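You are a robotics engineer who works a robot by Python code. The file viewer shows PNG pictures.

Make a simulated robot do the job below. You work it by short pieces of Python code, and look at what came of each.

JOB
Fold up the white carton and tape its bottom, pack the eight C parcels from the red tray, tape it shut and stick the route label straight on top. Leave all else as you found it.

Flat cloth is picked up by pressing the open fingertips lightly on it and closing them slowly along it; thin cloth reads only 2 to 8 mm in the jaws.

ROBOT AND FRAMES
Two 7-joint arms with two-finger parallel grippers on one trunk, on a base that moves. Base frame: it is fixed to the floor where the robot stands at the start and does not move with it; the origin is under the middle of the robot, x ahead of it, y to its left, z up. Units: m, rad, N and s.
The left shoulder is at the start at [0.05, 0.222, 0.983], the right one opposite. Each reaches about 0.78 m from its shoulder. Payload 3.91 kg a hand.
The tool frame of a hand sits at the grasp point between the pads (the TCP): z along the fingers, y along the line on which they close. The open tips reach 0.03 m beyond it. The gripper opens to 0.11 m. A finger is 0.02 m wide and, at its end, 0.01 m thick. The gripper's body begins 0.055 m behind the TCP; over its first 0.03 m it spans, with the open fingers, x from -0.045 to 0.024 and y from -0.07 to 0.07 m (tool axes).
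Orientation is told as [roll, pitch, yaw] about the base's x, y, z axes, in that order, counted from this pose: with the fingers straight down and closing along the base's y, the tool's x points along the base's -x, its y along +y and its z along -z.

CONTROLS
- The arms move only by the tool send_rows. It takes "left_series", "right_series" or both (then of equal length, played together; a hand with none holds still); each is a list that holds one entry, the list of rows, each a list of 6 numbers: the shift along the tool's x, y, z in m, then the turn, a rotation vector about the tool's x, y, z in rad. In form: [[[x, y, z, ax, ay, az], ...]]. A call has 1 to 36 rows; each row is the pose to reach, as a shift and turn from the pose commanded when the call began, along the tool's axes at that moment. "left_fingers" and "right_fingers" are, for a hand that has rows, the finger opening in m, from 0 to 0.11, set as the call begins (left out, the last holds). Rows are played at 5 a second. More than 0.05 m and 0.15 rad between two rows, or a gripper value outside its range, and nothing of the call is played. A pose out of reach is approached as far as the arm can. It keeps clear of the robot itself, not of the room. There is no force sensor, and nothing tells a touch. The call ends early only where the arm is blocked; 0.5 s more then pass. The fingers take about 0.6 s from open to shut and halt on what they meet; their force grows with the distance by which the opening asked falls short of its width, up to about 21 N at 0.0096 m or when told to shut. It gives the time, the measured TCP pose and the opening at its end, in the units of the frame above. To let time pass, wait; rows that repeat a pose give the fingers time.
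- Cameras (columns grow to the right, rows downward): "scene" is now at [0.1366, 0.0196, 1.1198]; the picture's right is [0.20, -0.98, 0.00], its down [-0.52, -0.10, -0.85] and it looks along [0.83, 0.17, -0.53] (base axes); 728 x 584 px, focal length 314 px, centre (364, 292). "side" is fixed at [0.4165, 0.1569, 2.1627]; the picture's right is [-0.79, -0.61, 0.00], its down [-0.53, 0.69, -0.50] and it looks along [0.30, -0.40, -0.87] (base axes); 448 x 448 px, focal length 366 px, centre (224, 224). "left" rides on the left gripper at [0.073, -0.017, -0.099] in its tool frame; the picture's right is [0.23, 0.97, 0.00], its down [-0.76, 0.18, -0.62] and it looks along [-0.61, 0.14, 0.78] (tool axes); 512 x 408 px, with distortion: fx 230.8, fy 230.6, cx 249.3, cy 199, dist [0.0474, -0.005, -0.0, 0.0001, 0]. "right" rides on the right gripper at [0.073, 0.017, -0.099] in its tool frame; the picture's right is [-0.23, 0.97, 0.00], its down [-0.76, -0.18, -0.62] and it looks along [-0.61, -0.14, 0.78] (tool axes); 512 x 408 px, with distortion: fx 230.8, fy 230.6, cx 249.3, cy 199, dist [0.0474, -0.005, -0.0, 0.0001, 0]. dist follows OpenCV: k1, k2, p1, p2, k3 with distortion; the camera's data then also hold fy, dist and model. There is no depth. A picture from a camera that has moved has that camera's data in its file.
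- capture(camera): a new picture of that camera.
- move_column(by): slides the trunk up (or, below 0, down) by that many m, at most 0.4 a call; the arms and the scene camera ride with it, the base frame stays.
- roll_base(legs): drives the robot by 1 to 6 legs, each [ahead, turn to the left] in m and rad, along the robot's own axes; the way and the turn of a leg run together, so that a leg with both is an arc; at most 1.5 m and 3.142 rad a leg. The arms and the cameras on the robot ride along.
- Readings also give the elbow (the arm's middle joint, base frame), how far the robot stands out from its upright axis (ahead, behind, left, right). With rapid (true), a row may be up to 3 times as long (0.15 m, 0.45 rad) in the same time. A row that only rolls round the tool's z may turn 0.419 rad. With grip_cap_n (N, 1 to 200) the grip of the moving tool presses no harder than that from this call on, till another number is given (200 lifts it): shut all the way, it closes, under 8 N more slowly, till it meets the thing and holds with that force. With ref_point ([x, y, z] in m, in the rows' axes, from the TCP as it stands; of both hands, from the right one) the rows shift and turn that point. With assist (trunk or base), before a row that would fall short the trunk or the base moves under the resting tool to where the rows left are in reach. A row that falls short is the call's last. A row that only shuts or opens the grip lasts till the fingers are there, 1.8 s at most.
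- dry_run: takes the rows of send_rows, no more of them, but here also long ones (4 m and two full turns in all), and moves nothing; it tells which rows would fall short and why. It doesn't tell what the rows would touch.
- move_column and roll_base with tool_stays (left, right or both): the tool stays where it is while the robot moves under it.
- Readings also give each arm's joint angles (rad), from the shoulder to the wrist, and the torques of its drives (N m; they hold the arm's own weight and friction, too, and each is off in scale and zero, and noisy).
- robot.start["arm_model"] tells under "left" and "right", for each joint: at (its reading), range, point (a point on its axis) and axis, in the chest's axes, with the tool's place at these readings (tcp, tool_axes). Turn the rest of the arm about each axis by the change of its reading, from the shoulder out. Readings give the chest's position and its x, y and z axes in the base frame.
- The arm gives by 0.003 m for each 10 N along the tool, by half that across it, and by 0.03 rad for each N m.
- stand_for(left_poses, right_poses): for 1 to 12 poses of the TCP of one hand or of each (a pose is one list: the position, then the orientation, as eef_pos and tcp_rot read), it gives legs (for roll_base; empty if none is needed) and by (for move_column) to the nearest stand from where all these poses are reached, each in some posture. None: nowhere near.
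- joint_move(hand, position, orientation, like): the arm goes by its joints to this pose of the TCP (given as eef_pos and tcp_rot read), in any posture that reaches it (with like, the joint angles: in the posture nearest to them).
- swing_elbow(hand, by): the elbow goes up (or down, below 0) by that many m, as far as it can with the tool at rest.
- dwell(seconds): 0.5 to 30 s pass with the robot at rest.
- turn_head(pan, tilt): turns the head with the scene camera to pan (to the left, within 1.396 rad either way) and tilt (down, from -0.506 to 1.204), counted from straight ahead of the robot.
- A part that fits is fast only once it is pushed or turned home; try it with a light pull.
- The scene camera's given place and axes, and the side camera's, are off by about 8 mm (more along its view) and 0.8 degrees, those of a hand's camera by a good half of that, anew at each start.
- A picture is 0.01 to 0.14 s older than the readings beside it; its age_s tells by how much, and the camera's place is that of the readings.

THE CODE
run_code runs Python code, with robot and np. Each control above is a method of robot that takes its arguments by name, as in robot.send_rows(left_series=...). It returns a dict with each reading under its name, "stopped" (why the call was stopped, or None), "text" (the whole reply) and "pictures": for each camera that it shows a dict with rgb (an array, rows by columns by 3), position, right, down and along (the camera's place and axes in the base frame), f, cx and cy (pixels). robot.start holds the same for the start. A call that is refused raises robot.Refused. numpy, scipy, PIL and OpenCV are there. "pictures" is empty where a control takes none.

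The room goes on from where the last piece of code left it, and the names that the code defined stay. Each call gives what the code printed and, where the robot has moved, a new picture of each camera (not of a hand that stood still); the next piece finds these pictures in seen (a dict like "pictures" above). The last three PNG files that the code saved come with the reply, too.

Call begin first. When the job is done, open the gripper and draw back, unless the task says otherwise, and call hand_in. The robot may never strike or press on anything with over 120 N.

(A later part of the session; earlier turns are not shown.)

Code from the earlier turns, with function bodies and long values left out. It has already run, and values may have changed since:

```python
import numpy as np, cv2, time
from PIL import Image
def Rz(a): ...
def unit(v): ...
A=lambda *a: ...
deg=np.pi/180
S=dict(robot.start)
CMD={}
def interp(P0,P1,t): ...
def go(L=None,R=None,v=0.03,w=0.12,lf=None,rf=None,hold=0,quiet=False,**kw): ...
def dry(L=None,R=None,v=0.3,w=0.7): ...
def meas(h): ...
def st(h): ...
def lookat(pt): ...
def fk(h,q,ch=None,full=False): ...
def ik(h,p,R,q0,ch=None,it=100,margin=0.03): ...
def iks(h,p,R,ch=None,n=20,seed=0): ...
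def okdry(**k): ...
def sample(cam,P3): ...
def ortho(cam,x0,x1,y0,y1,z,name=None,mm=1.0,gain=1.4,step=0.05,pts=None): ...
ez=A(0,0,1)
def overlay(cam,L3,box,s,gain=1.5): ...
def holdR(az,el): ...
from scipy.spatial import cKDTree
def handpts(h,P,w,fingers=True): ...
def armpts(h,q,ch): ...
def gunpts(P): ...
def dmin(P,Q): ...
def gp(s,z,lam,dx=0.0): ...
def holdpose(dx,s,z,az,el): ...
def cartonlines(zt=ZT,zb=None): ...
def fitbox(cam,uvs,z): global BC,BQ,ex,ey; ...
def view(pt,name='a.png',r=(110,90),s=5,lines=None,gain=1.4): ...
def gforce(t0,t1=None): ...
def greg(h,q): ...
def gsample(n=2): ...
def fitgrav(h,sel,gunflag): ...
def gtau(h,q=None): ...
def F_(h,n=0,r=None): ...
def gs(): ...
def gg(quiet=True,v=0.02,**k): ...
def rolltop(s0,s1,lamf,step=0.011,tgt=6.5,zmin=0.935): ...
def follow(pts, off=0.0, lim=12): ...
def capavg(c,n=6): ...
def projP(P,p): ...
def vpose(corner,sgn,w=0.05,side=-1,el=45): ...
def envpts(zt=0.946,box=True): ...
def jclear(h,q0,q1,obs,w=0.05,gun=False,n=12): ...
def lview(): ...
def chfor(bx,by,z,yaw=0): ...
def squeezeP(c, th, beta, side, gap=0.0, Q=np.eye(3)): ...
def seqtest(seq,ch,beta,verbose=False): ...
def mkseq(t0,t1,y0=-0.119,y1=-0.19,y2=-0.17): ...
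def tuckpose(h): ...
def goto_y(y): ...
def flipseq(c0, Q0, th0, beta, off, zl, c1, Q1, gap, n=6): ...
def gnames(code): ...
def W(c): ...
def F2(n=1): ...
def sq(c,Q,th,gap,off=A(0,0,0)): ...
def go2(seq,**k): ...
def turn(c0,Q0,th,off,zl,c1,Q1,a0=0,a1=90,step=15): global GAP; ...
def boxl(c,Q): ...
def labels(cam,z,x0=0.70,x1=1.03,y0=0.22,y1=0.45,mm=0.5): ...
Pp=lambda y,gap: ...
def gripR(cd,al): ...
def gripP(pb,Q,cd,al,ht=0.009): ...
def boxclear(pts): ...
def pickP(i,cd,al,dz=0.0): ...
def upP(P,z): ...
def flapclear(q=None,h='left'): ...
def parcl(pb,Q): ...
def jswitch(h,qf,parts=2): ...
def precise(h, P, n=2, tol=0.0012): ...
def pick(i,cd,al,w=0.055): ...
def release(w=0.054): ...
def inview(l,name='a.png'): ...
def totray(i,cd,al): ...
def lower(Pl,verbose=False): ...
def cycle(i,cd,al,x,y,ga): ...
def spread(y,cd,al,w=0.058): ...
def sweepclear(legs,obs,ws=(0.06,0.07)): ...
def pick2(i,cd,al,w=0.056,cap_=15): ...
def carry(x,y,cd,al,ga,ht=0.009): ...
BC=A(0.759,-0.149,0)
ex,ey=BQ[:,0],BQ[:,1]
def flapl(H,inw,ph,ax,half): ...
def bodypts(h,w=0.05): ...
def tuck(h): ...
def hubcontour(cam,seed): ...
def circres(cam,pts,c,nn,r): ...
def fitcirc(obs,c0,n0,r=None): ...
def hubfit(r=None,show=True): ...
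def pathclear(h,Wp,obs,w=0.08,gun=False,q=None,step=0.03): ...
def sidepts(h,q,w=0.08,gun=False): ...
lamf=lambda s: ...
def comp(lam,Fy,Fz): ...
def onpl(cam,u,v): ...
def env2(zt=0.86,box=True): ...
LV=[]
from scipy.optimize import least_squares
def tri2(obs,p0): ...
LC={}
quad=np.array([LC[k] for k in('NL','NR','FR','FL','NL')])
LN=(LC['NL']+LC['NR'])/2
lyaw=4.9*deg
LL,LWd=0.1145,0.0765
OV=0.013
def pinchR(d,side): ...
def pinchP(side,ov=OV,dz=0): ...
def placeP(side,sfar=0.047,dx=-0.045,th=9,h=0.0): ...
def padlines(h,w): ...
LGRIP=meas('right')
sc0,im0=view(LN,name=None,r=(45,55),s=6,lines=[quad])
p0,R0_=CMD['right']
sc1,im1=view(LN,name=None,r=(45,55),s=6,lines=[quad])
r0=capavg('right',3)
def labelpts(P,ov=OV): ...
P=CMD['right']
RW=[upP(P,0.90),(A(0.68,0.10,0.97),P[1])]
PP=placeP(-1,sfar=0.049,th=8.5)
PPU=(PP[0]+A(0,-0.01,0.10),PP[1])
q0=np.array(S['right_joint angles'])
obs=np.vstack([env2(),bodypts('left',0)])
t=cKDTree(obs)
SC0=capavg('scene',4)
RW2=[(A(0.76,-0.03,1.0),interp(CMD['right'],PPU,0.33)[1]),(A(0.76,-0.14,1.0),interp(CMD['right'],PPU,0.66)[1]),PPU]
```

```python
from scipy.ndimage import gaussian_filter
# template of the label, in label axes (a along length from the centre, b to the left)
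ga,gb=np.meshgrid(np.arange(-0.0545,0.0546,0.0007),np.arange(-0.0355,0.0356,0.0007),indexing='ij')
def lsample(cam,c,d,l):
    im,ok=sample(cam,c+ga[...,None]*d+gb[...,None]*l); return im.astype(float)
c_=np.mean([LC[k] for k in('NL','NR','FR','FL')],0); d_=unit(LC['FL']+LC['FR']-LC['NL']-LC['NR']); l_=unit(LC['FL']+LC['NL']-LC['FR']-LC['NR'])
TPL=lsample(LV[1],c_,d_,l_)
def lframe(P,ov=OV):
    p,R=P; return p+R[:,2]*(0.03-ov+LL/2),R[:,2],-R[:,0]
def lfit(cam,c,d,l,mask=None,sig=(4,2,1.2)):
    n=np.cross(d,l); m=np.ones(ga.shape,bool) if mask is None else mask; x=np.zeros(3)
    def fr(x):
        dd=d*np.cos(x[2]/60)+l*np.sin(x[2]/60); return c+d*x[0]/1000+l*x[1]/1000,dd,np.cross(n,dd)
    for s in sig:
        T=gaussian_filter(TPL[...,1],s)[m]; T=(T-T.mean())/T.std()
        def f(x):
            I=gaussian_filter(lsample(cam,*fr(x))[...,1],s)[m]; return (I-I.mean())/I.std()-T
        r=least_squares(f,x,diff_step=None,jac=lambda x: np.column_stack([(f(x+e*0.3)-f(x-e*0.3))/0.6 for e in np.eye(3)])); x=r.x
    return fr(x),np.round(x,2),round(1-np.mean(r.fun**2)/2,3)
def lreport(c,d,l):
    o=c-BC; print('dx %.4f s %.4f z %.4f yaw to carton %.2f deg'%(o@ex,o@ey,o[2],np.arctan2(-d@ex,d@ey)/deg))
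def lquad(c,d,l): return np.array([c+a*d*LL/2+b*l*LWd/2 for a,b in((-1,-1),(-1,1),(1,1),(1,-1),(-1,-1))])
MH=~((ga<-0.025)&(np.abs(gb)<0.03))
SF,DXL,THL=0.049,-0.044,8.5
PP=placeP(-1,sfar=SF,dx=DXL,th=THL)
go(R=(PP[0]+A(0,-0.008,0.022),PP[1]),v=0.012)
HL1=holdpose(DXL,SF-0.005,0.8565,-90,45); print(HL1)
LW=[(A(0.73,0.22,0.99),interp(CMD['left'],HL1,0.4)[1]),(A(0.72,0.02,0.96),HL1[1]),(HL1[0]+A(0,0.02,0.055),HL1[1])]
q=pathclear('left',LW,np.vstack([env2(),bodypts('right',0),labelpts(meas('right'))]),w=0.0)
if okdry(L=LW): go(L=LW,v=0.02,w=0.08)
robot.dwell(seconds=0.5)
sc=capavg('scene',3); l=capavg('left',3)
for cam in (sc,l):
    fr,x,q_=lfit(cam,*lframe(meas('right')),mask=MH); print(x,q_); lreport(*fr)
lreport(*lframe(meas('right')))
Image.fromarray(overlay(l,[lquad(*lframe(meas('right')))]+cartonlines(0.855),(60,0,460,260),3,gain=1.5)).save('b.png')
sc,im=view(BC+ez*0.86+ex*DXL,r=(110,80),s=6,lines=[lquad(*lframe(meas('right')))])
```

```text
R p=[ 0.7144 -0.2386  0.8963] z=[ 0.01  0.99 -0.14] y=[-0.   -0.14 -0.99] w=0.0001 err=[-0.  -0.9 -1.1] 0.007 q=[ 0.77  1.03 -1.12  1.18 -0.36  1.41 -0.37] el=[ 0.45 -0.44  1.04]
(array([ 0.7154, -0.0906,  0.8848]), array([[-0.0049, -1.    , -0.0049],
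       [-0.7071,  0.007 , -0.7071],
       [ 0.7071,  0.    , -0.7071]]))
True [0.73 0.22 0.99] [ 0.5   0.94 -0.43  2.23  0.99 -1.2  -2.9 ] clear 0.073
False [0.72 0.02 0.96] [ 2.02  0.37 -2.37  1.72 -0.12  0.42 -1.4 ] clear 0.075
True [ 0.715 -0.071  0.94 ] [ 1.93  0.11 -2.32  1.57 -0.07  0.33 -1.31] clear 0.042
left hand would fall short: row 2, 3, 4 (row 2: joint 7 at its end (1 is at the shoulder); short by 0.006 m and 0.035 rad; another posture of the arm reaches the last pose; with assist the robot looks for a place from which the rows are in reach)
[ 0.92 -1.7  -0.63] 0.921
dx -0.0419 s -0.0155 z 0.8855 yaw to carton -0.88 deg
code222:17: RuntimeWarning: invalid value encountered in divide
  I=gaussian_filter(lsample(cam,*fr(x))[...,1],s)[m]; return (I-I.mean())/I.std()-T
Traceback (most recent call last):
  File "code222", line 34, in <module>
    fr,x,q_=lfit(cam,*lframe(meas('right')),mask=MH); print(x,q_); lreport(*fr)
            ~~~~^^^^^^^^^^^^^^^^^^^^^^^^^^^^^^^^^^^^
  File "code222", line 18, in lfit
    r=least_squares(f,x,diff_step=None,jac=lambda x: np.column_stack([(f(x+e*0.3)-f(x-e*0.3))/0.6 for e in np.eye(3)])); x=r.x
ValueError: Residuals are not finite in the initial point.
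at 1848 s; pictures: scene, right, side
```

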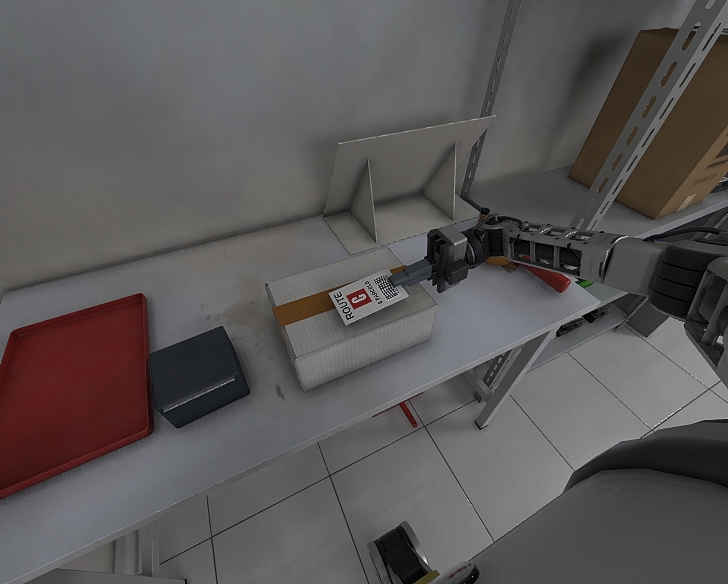

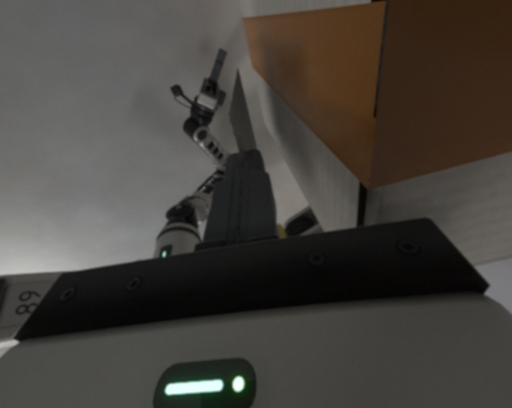

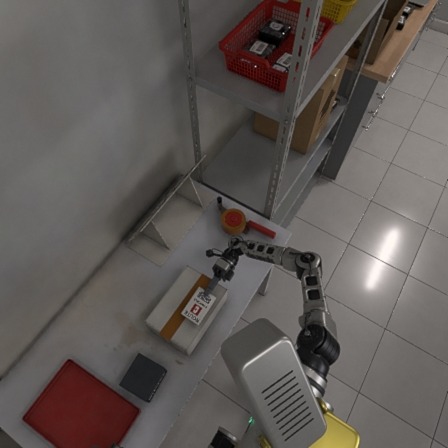

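```python
obs=np.vstack([env2(),bodypts('right',0),labelpts(meas('right'))]); q0=np.array(S['left_joint angles']); print(q0)
for az in (-90,-70,-55):
    Hh=holdpose(DXL,SF-0.005,0.8565,az,45); Pu=(Hh[0]+A(0,0.04,0.09),Hh[1])
    for s in iks('left',*Pu,None,14):
        q2,ok=ik('left',*Hh,s,None)
        print(az,s.round(2),ok,q2.round(2),fk('left',q2,None,True)[2][3].round(2),min(jclear('left',q0,s,obs,w=0.0)))
```

```text
[-0.192  0.983 -0.051  2.232  0.422 -1.009 -2.431]
-90 [ 0.8   0.06 -0.66  1.64 -2.04  1.55 -0.56] True [ 0.68 -0.   -0.76  1.46 -2.14  1.35 -0.7 ] [0.53 0.24 0.93] 0.079
-90 [ 2.08  0.12 -2.4   1.64  0.2   0.38 -1.5 ] True [ 1.81 -0.01 -2.39  1.46  0.18  0.28 -1.58] [0.62 0.24 1.21] 0.073
-90 [ 1.96  0.23 -2.22  1.64  2.77 -0.4   2.09] True [ 1.72  0.08 -2.24  1.46  2.73 -0.3   2.03] [0.62 0.26 1.18] 0.032
-90 [ 0.64 -0.21 -0.37  1.64  0.79 -1.81  2.4 ] True [ 0.53 -0.23 -0.46  1.46  0.71 -1.56  2.25] [0.49 0.18 0.91] 0.002
-90 [ 2.02  0.19 -2.3   1.64 -0.12  0.38 -1.25] True [ 1.76  0.04 -2.31  1.46 -0.15  0.28 -1.31] [0.62 0.25 1.19] 0.079
-90 [ 2.16  0.02 -2.53  1.64  0.6   0.44 -1.81] True [ 1.88 -0.09 -2.51  1.46  0.61  0.33 -1.9 ] [0.61 0.22 1.23] 0.059
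-90 [ 0.59 -0.37 -0.22  1.64  0.6  -1.92  2.26] True [ 0.47 -0.37 -0.3   1.46  0.54 -1.65  2.13] [0.47 0.14 0.91] 0.002
-90 [ 0.8   0.07 -0.67  1.64 -2.03  1.55 -0.56] True [ 0.69 -0.   -0.76  1.46 -2.14  1.34 -0.7 ] [0.53 0.24 0.93] 0.079
-90 [ 0.87  0.14 -0.77  1.64  1.2  -1.45  2.63] True [ 0.75  0.06 -0.87  1.46  1.09 -1.26  2.49] [0.54 0.26 0.94] 0.008
-90 [ 1.12  0.32 -1.12  1.64 -1.68  1.15 -0.44] True [ 0.99  0.2  -1.22  1.46 -1.78  1.   -0.55] [0.58 0.3  0.99] 0.079
-90 [ 2.08  0.13 -2.39  1.64  0.16  0.38 -1.47] True [ 1.81 -0.   -2.38  1.46  0.14  0.28 -1.55] [0.62 0.24 1.21] 0.074
-70 [ 0.77  0.13 -0.78  1.84 -2.27  1.44 -0.11] True [ 0.65  0.07 -0.9   1.66 -2.4   1.21 -0.2 ] [0.52 0.26 0.92] 0.079
-70 [ 2.17  0.09 -2.41  1.84  0.26 -0.01 -1.25] True [ 1.87 -0.03 -2.39  1.65  0.21 -0.13 -1.31] [0.61 0.23 1.22] 0.072
-70 [ 2.17  0.09 -2.41  1.84  2.61  0.01  2.69] True [ 1.94 -0.11 -2.49  1.66  2.6   0.15  2.7 ] [0.61 0.21 1.24] 0.063
-70 [ 0.47 -0.34 -0.36  1.84  0.42 -1.78  2.57] True [ 0.33 -0.33 -0.44  1.66  0.36 -1.49  2.49] [0.43 0.15 0.89] 0.001
-70 [ 2.16  0.1  -2.41  1.84  0.61 -0.01 -1.6 ] True [ 1.83  0.01 -2.34  1.66  0.53 -0.15 -1.68] [0.62 0.24 1.21] 0.068
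-70 [ 1.34  0.41 -1.45  1.84  1.21 -0.88 -2.91] True [ 1.2   0.27 -1.56  1.66  1.02 -0.74 -2.89] [0.6  0.31 1.04] 0.049
-70 [ 0.46 -0.36 -0.34  1.84  0.4  -1.79  2.55] True [ 0.32 -0.35 -0.42  1.66  0.34 -1.49  2.46] [0.43 0.15 0.89] 0.002
-70 [ 0.65 -0.01 -0.62  1.84 -2.4   1.57 -0.25] True [ 0.52 -0.04 -0.73  1.66 -2.52  1.32 -0.34] [0.49 0.23 0.9 ] 0.079
-70 [ 0.57 -0.13 -0.52  1.84  0.63 -1.67  2.78] True [ 0.44 -0.14 -0.62  1.66  0.53 -1.39  2.68] [0.47 0.2  0.89] 0.004
-70 [ 1.16  0.37 -1.24  1.84 -2.02  1.05  0.15] True [ 1.02  0.25 -1.35  1.66 -2.18  0.89  0.12] [0.58 0.31 1.  ] 0.079
-70 [ 1.34  0.41 -1.45  1.84  1.21 -0.89 -2.91] True [ 1.19  0.27 -1.56  1.66  1.02 -0.74 -2.89] [0.6  0.31 1.04] 0.049
-55 [ 0.77  0.13 -0.87  1.93 -2.51  1.46  0.22] True [ 0.64  0.08 -1.    1.74 -2.66  1.21  0.19] [0.51 0.26 0.92] 0.079
-55 [ 2.28 -0.05 -2.46  1.93  0.19 -0.24 -0.82] True [ 1.99 -0.2  -2.49  1.74  0.15 -0.37 -0.84] [0.6  0.18 1.25] 0.066
-55 [ 0.39 -0.37 -0.45  1.93  0.18 -1.72  2.78] True [ 0.24 -0.34 -0.53  1.74  0.13 -1.4   2.75] [0.41 0.15 0.89] 0.002
-55 [ 1.92  0.25 -2.08  1.93  0.93 -0.54 -1.94] True [ 1.64  0.11 -2.09  1.74  0.65 -0.58 -1.83] [0.62 0.27 1.16] 0.069
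-55 [ 1.11  0.32 -1.23  1.93  0.83 -1.19 -2.62] True [ 0.96  0.21 -1.36  1.74  0.62 -1.02 -2.61] [0.57 0.3  0.99] 0.042
-55 [ 0.39 -0.36 -0.45  1.93  0.19 -1.72  2.79] True [ 0.25 -0.33 -0.54  1.74  0.14 -1.39  2.76] [0.41 0.15 0.89] 0.003
-55 [ 0.52 -0.14 -0.61  1.93 -2.75  1.64 -0.1 ] True [ 0.41 -0.12 -0.73  1.74 -2.83  1.33 -0.11] [0.46 0.21 0.89] 0.079
-55 [ 1.48  0.38 -1.62  1.93  0.94 -0.9  -2.35] True [ 1.3   0.22 -1.72  1.74  0.7  -0.81 -2.27] [0.61 0.3  1.07] 0.057
-55 [ 1.18  0.34 -1.3   1.93 -2.29  1.14  0.58] True [ 1.03  0.22 -1.43  1.74 -2.5   0.98  0.59] [0.58 0.3  1.  ] 0.079
-55 [ 1.12  0.33 -1.25  1.93  0.83 -1.18 -2.6 ] True [ 0.98  0.21 -1.37  1.74  0.63 -1.01 -2.59] [0.57 0.3  0.99] 0.043
at 1848 s; pictures: none, as the robot has not moved
```

```python
Pu=(HL1[0]+A(0,0.04,0.09),HL1[1]); q1,ok=ik('left',*Pu,np.array([1.12,0.32,-1.12,1.64,-1.68,1.15,-0.44]),None)
print(ok,jclear('left',q0,q1,obs,w=0.0),[fk('left',q0+(q1-q0)*a,None)[0].round(2).tolist() for a in np.linspace(0,1,5)])
jswitch('left',q1,3)
go(L=(HL1[0]+A(0,0.01,0.05),HL1[1]),v=0.015)
robot.dwell(seconds=0.5)
sc=capavg('scene',3); l=capavg('left',3)
Image.fromarray(overlay(l,[lquad(*lframe(meas('right')))]+cartonlines(0.855),(60,0,460,260),3,gain=1.5)).save('b.png')
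sc_,im=view(BC+ez*0.86+ex*DXL,r=(110,80),s=6,lines=[lquad(*lframe(meas('right')))])
lreport(*lframe(meas('right')))
for cam in (sc,l):
    fr,x,q_=lfit(cam,*lframe(meas('right')),mask=MH); print(x,q_); lreport(*fr)
print(F2())
```

```text
True [0.079, 0.091, 0.103, 0.118, 0.131, 0.144, 0.156, 0.157, 0.161, 0.148, 0.11, 0.082] [[0.71, 0.36, 0.89], [0.8, 0.28, 1.0], [0.79, 0.12, 1.08], [0.72, -0.02, 1.06], [0.72, -0.05, 0.97]]
L p=[0.8073 0.2325 1.0343] z=[ 0.92 -0.36  0.14] y=[-0.39 -0.87  0.31] w=0.0000 err=[-0.8 -0.5 -0.2] 0.005 q=[ 0.25  0.75 -0.41  2.04 -0.26 -0.29 -1.79] el=[0.4  0.45 0.94]
L p=[0.7461 0.0213 1.0821] z=[ 0.28 -0.94  0.2 ] y=[-0.96 -0.28  0.06] w=0.0000 err=[-0.5 -1.1 -0.2] 0.003 q=[ 0.69  0.55 -0.78  1.84 -0.95  0.41 -1.12] el=[0.51 0.4  0.96]
L p=[ 0.7152 -0.0501  0.9732] z=[-0.01 -0.7  -0.71] y=[-1.    0.01  0.  ] w=0.0000 err=[ 0.6 -0.8 -0. ] 0.005 q=[ 1.13  0.32 -1.13  1.64 -1.67  1.14 -0.43] el=[0.59 0.33 1.04]
L p=[ 0.7159 -0.0813  0.933 ] z=[-0.01 -0.71 -0.71] y=[-1.    0.01  0.  ] w=0.0000 err=[ 0.5 -0.8 -1.8] 0.002 q=[ 1.08  0.23 -1.19  1.54 -1.74  1.07 -0.47] el=[0.59 0.31 1.02]
dx -0.0438 s -0.0160 z 0.8862 yaw to carton -0.27 deg
[ 0.46 -1.96 -0.83] 0.881
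dx -0.0418 s -0.0156 z 0.8861 yaw to carton -1.07 deg
[ 0.79 -1.82 -0.49] 0.882
dx -0.0420 s -0.0152 z 0.8860 yaw to carton -0.75 deg
(array([-0.3,  0.3,  0.2]), array([0.1, 0.2, 0.4]))
at 1855 s; pictures: scene, left, side, b.png, a.png
```

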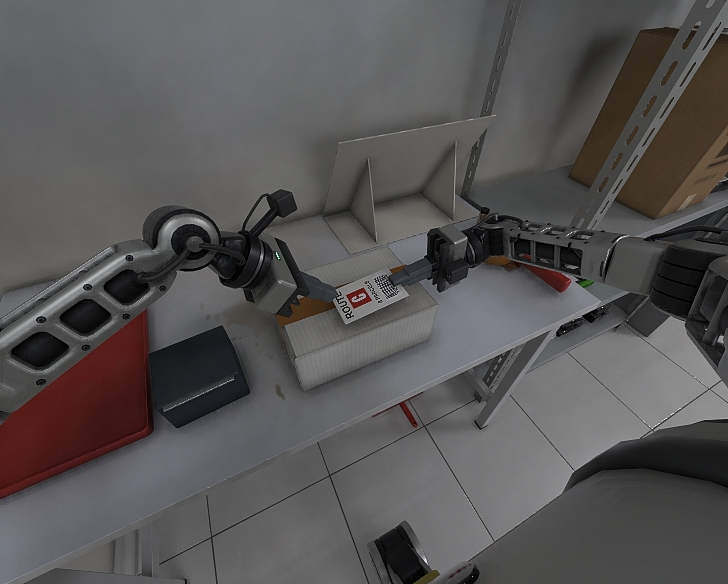

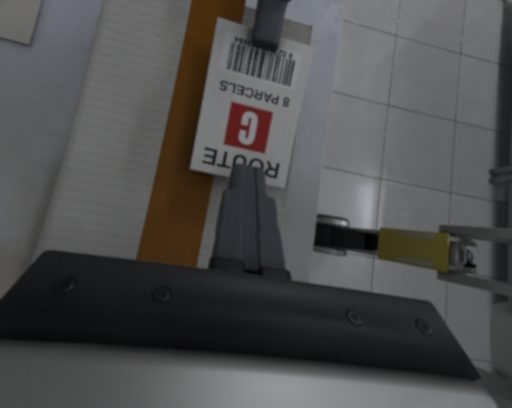

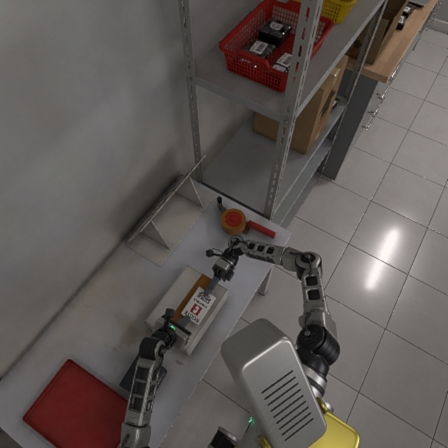

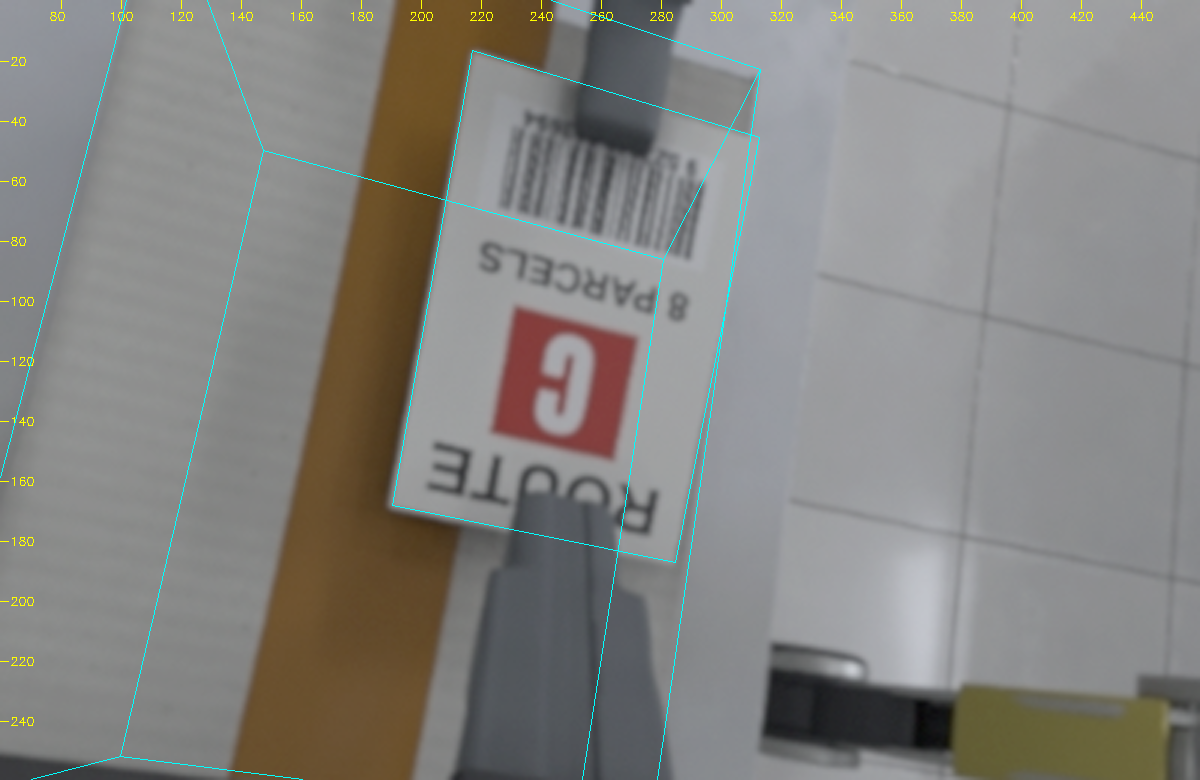

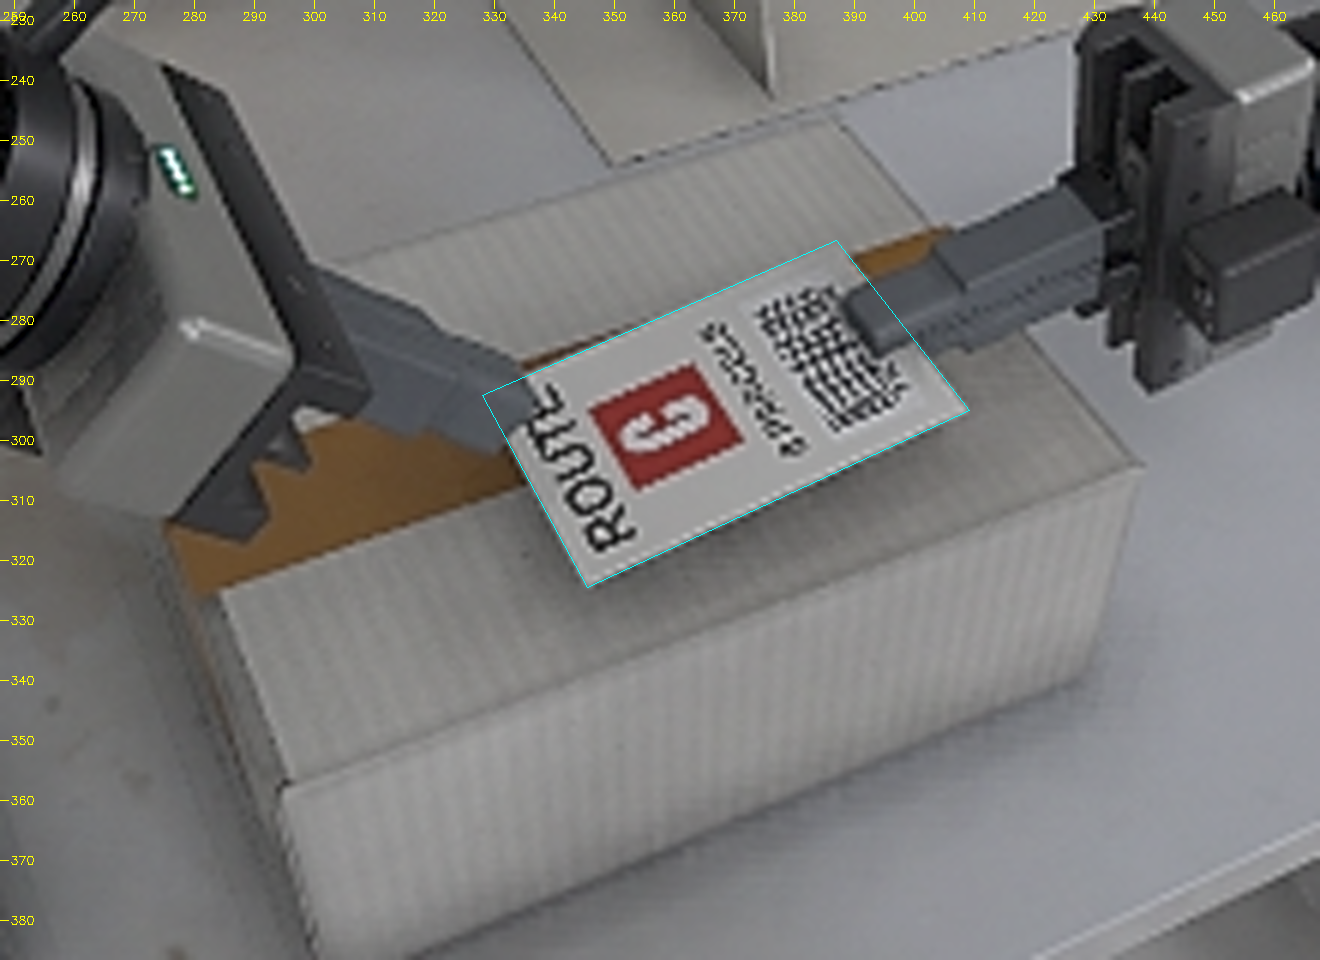

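```python
def tapeedge(cam,dx0,srange,z=0.8555):
    ss=np.linspace(*srange,40); xs=np.arange(-0.008,0.008,0.0002)+dx0
    P=BC+ez*z+ss[:,None,None]*ey+xs[None,:,None]*ex; im,ok=sample(cam,P); im=im.astype(float); g=im[...,2]
    out=[]
    for row in g:
        a,b=row[:12].mean(),row[-12:].mean(); out.append(xs[0]+0.0002*np.clip((row-b)/(a-b),0,1).sum())
    k,c=np.polyfit(ss,out,1); return round(c,4),round(-np.arctan(k)/deg,2),round(np.std(out-(k*ss+c))*1000,2)
print('tape far edge, left cam',tapeedge(l,0.024,(-0.11,0.07)),' scene',tapeedge(SC0,0.024,(-0.12,0.12)),tapeedge(SC0,-0.024,(-0.12,0.12)))
def placeP2(h=0.0,yaw=0.6,dx=-0.0455,sfar=0.049,th=8.5):
    p,R=placeP(-1,sfar=sfar,dx=dx,th=th,h=h); c=lframe((p,R))[0]; Q=Rz(yaw*deg); return (c+Q@(p-c),Q@R)
rref=capavg('right',3)
go(R=placeP2(0.008),v=0.005,quiet=True); cc=precise('right',placeP2(0.005)); print(cc,F_('right',1))
def faredge(P=None):
    c,d,l_=lframe(meas('right') if P is None else P); return [np.round(c+d*LL/2+k*l_*LWd/2-BC,4) for k in(-1,1)]
print(faredge())
r=capavg('right',3); l=capavg('left',3)
Image.fromarray(np.hstack([overlay(rref,[],(200,20,340,200),5,gain=1.6),overlay(r,[],(200,20,340,200),5,gain=1.6)])).save('c.png')
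fr,x,q_=lfit(l,*lframe(meas('right')),mask=MH); print(x,q_); lreport(*fr)
sc,im=view(BC+ez*0.86+ex*DXL-ey*0.04,r=(90,60),s=7)
fr,x,q_=lfit(sc,*lframe(meas('right')),mask=MH); print(x,q_); lreport(*fr)
```

```text
tape far edge, left cam (np.float64(0.0245), np.float64(-0.25), np.float64(0.07))  scene (np.float64(0.0242), np.float64(-0.19), np.float64(0.17)) (np.float64(-0.0232), np.float64(-0.18), np.float64(0.23))
[-0.0008 -0.0002  0.0001] [ 0.1 -0.4  0.5]
[array([-0.0077,  0.049 ,  0.8616]), array([-0.0842,  0.0492,  0.8617])]
[ 0.25 -2.39 -0.64] 0.813
dx -0.0436 s -0.0076 z 0.8698 yaw to carton -0.36 deg
[ 0.13 -2.43 -0.18] 0.901
dx -0.0436 s -0.0077 z 0.8698 yaw to carton 0.08 deg
at 1858 s; pictures: scene, right, side, c.png, a.png
```

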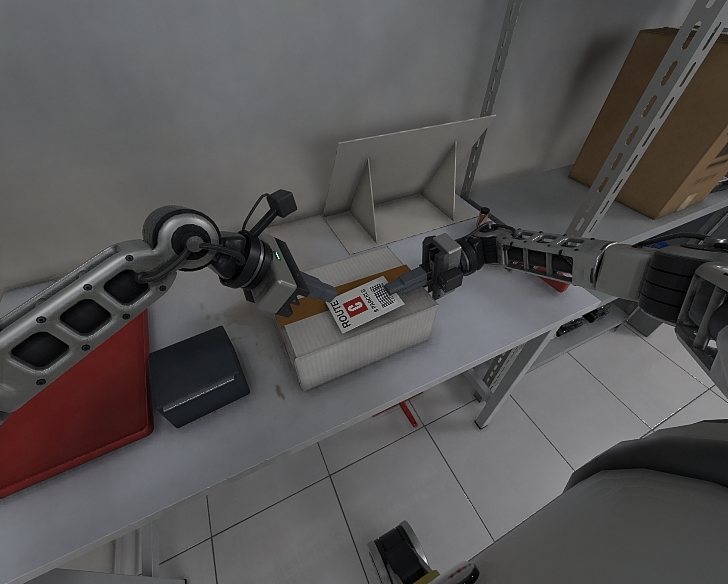

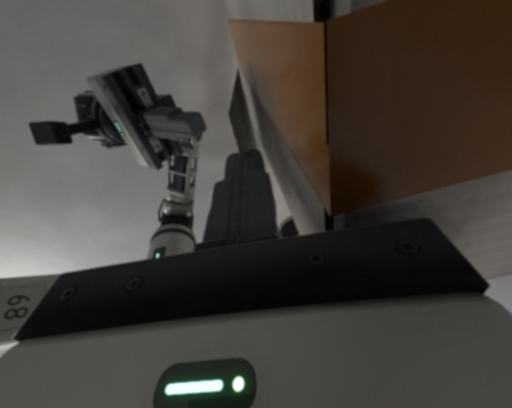

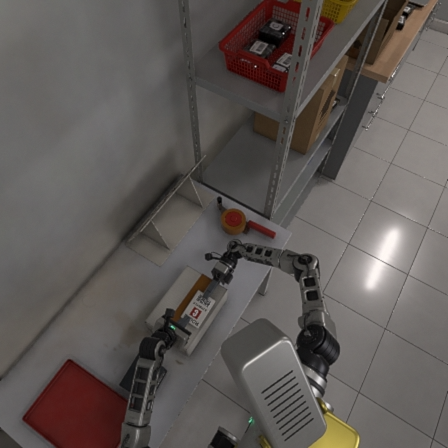

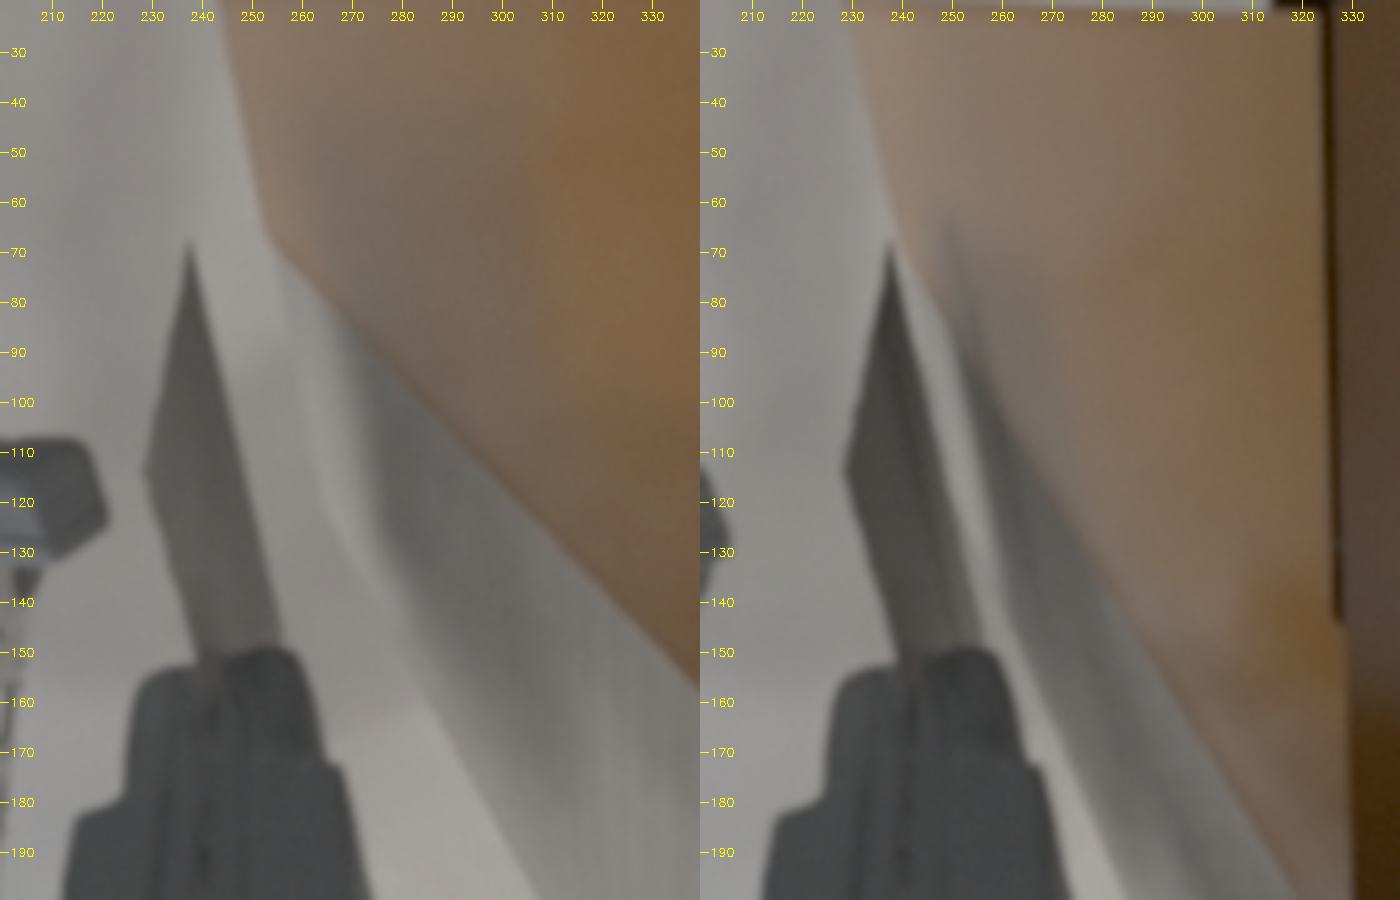

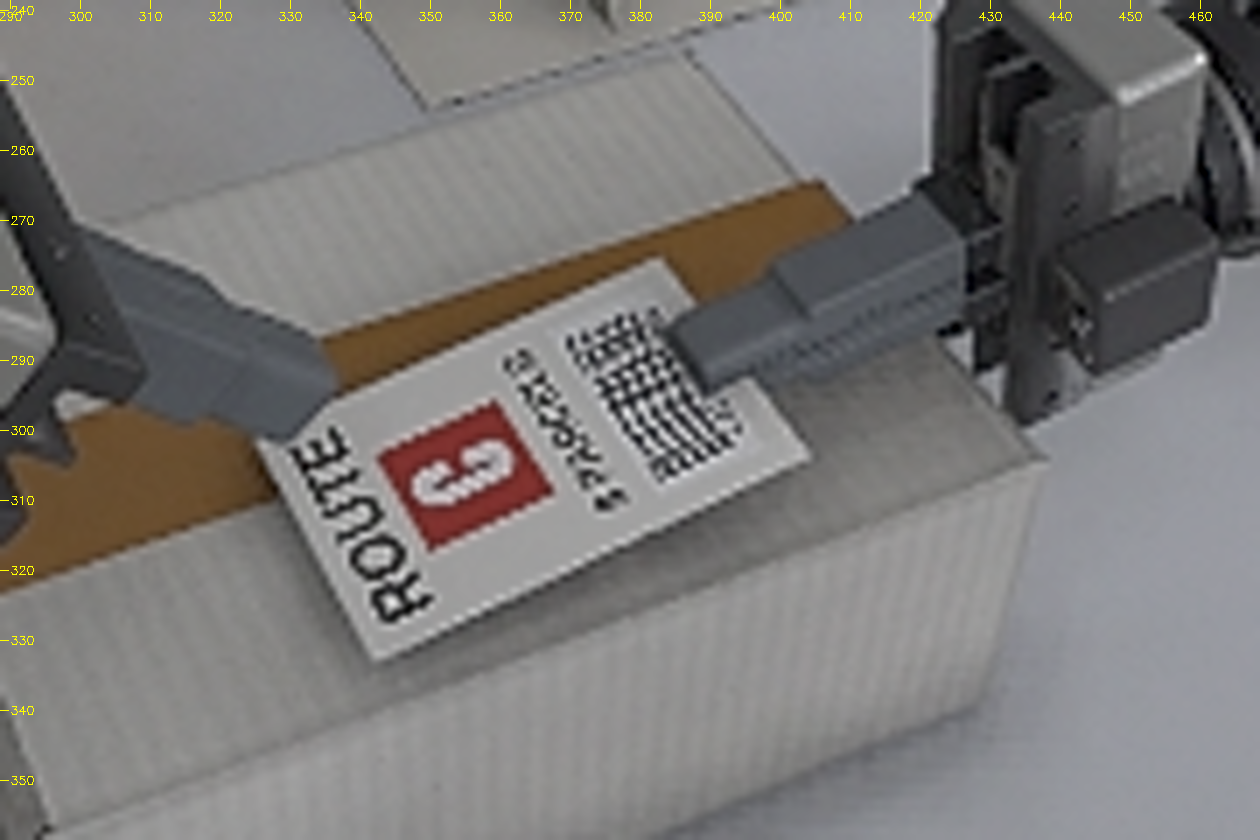

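```python
P=placeP2(0.0008); go(R=(P[0]+cc,P[1]),v=0.002,quiet=True); print(faredge(),F_('right',1))
go(L=(HL1[0]+A(0,0,0.015),HL1[1]),v=0.01,quiet=True); cl=precise('left',(HL1[0]+A(0,0,0.006),HL1[1])); print(cl,meas('left')[0]-HL1[0],F2())
r=capavg('right',3); l=capavg('left',3)
Image.fromarray(overlay(r,[],(200,20,340,200),6,gain=1.6)).save('c.png')
Image.fromarray(overlay(l,[],(120,0,400,260),4,gain=1.5)).save('b.png')
sc,im=view(BC+ez*0.86+ex*DXL-ey*0.02,r=(90,60),s=7)
fr,x,q_=lfit(sc,*lframe(meas('right')),mask=MH&~((ga>0.03)&(gb<0.02))); print(x,q_); lreport(*fr)
```

```text
[array([-0.0078,  0.0497,  0.8565]), array([-0.0843,  0.0492,  0.8566])] [ 0.  -0.   0.4]
[0. 0. 0.] [ 0.0009 -0.0003  0.0056] (array([-0.2,  0.1,  0.1]), array([0.2, 0. , 0.3]))
[-0.74 -1.96 -0.7 ] 0.939
dx -0.0436 s -0.0083 z 0.8650 yaw to carton 0.10 deg
at 1862 s; pictures: scene, right, left, side, c.png, b.png, a.png
```

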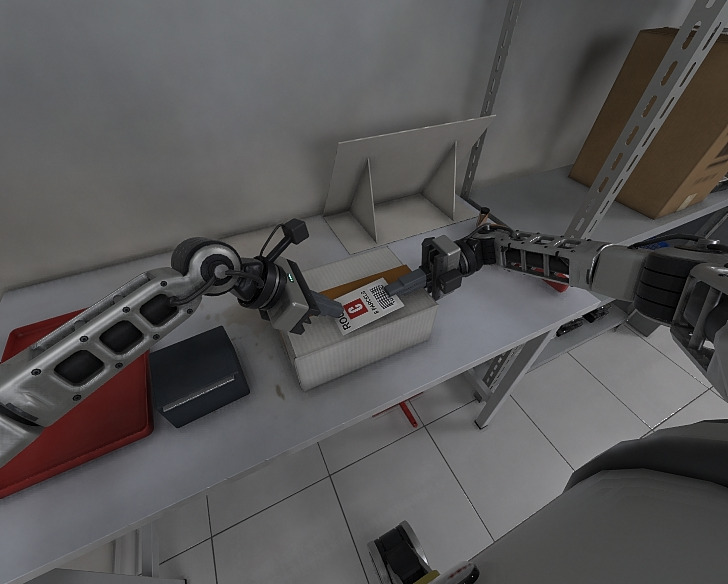

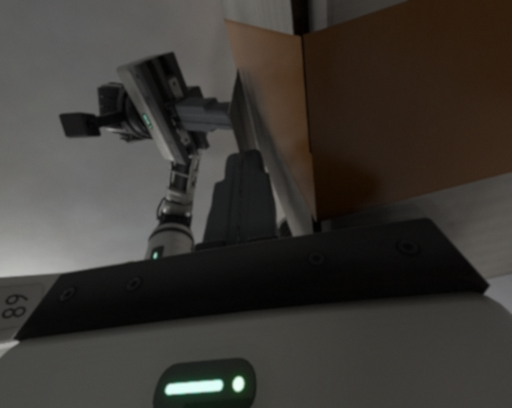

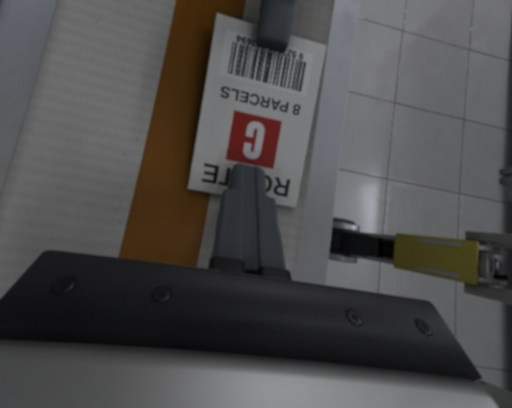

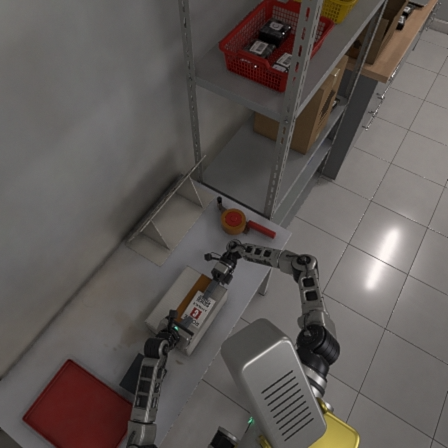

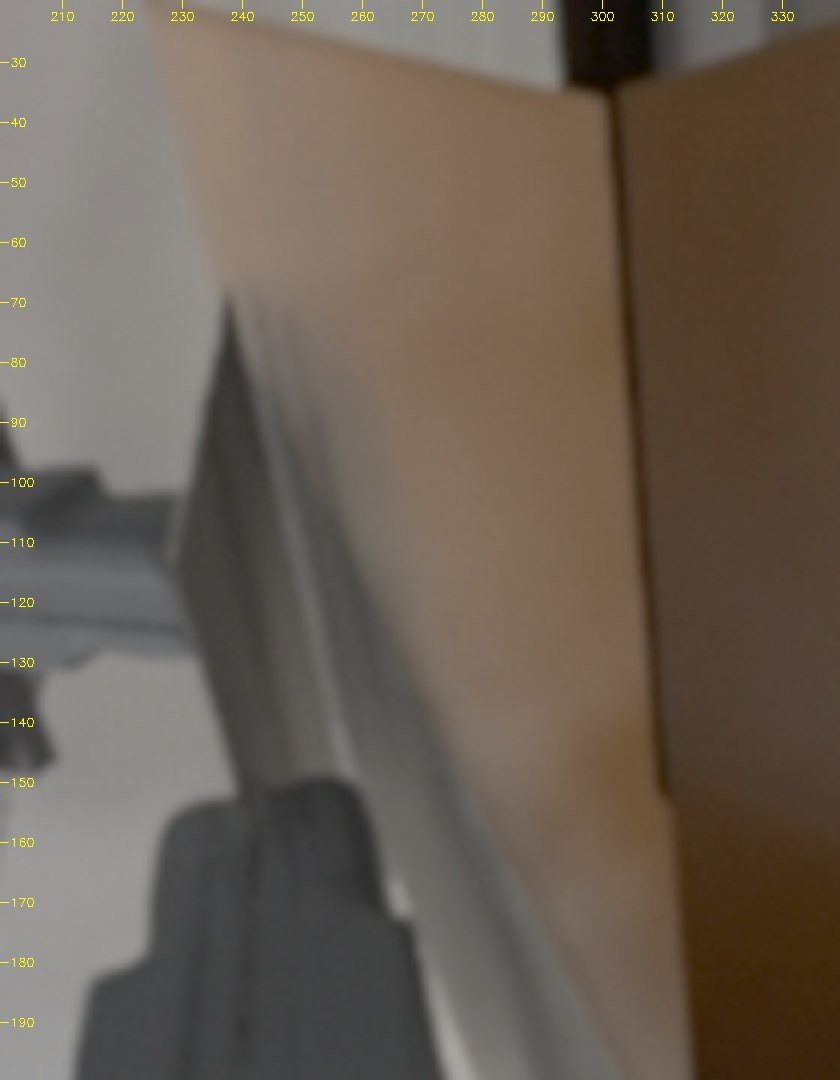

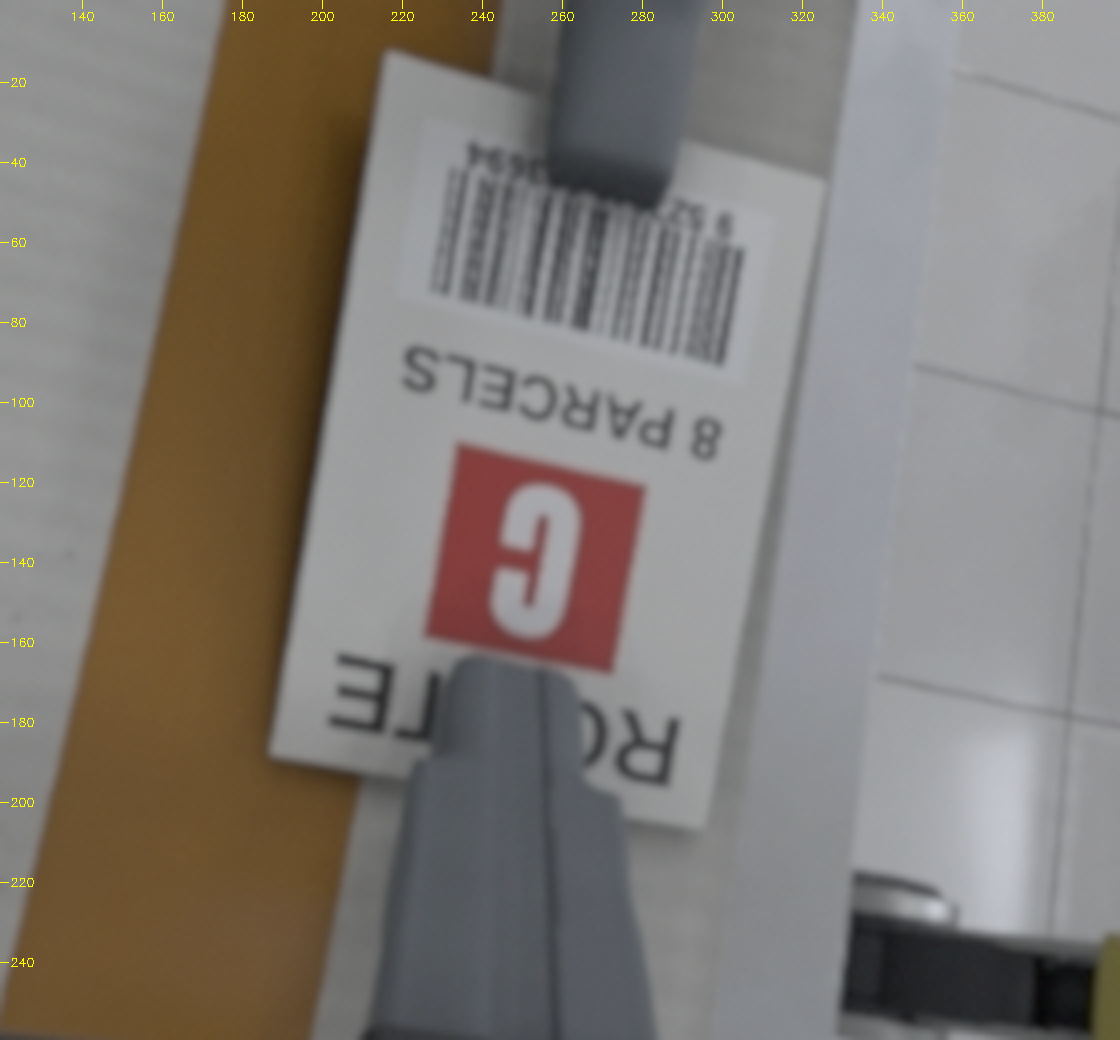

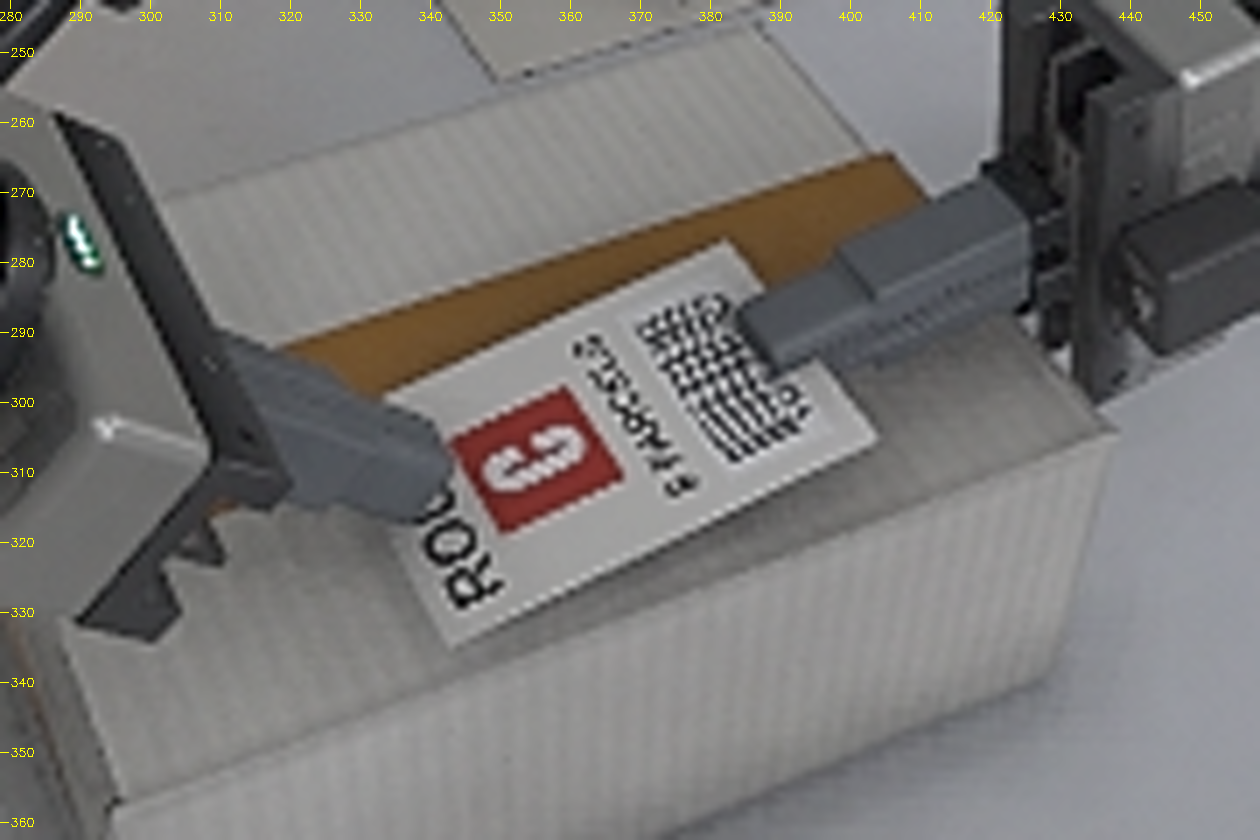

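```python
go(R=CMD['right'],rf=0.005,hold=3); print(F2())
MH2=MH&~((ga>0.025)&(gb<0.025)&(gb>-0.036))
F0=F_('left',2)
for dz in (0.003,0.0015,0.0005,-0.0003,-0.0011,-0.0019,-0.0027,-0.0035):
    go(L=(HL1[0]+cl+A(0,0,dz),HL1[1]),v=0.002,quiet=True); F=F_('left',2); print(dz,np.round(meas('left')[0]-HL1[0],4),F,F_('right'))
    if F[2]-F0[2]<-1.1: break
r=capavg('right',3); l=capavg('left',3)
Image.fromarray(overlay(r,[],(200,20,340,200),6,gain=1.6)).save('c.png')
Image.fromarray(overlay(l,[],(120,0,400,260),4,gain=1.5)).save('b.png')
sc,im=view(BC+ez*0.86+ex*DXL-ey*0.02,r=(90,60),s=7)
```

```text
R p=[ 0.7139 -0.2297  0.8756] z=[-0.01  0.99 -0.14] y=[-0.   -0.14 -0.99] w=0.0042 err=[ 1.   0.2 -0.7] 0.005 q=[ 0.76  0.98 -1.13  1.13 -0.38  1.42 -0.4 ] el=[ 0.45 -0.43  1.03]
(array([-0.2,  0.4,  0.4]), array([ 0.1, -0.1,  0.3]))
0.003 [0.0013 0.0005 0.004 ] [-0.2  0.4  0.4] [ 0.1 -0.   0.3]
0.0015 [0.0003 0.0003 0.0019] [-0.1  0.1  0. ] [0.1 0.4 0.2]
0.0005 [0.0005 0.0007 0.0002] [-0.  -0.1 -0. ] [0.1 0.1 0.3]
-0.0003 [ 0.0006  0.0007 -0.0003] [-0.2  0.2  0.4] [ 0.2 -0.1  0.3]
-0.0011 [ 0.0006  0.0007 -0.0005] [-0.3  0.3 -2.4] [0.2 0.3 0.5]
at 1872 s; pictures: scene, right, left, side, c.png, b.png, a.png
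```

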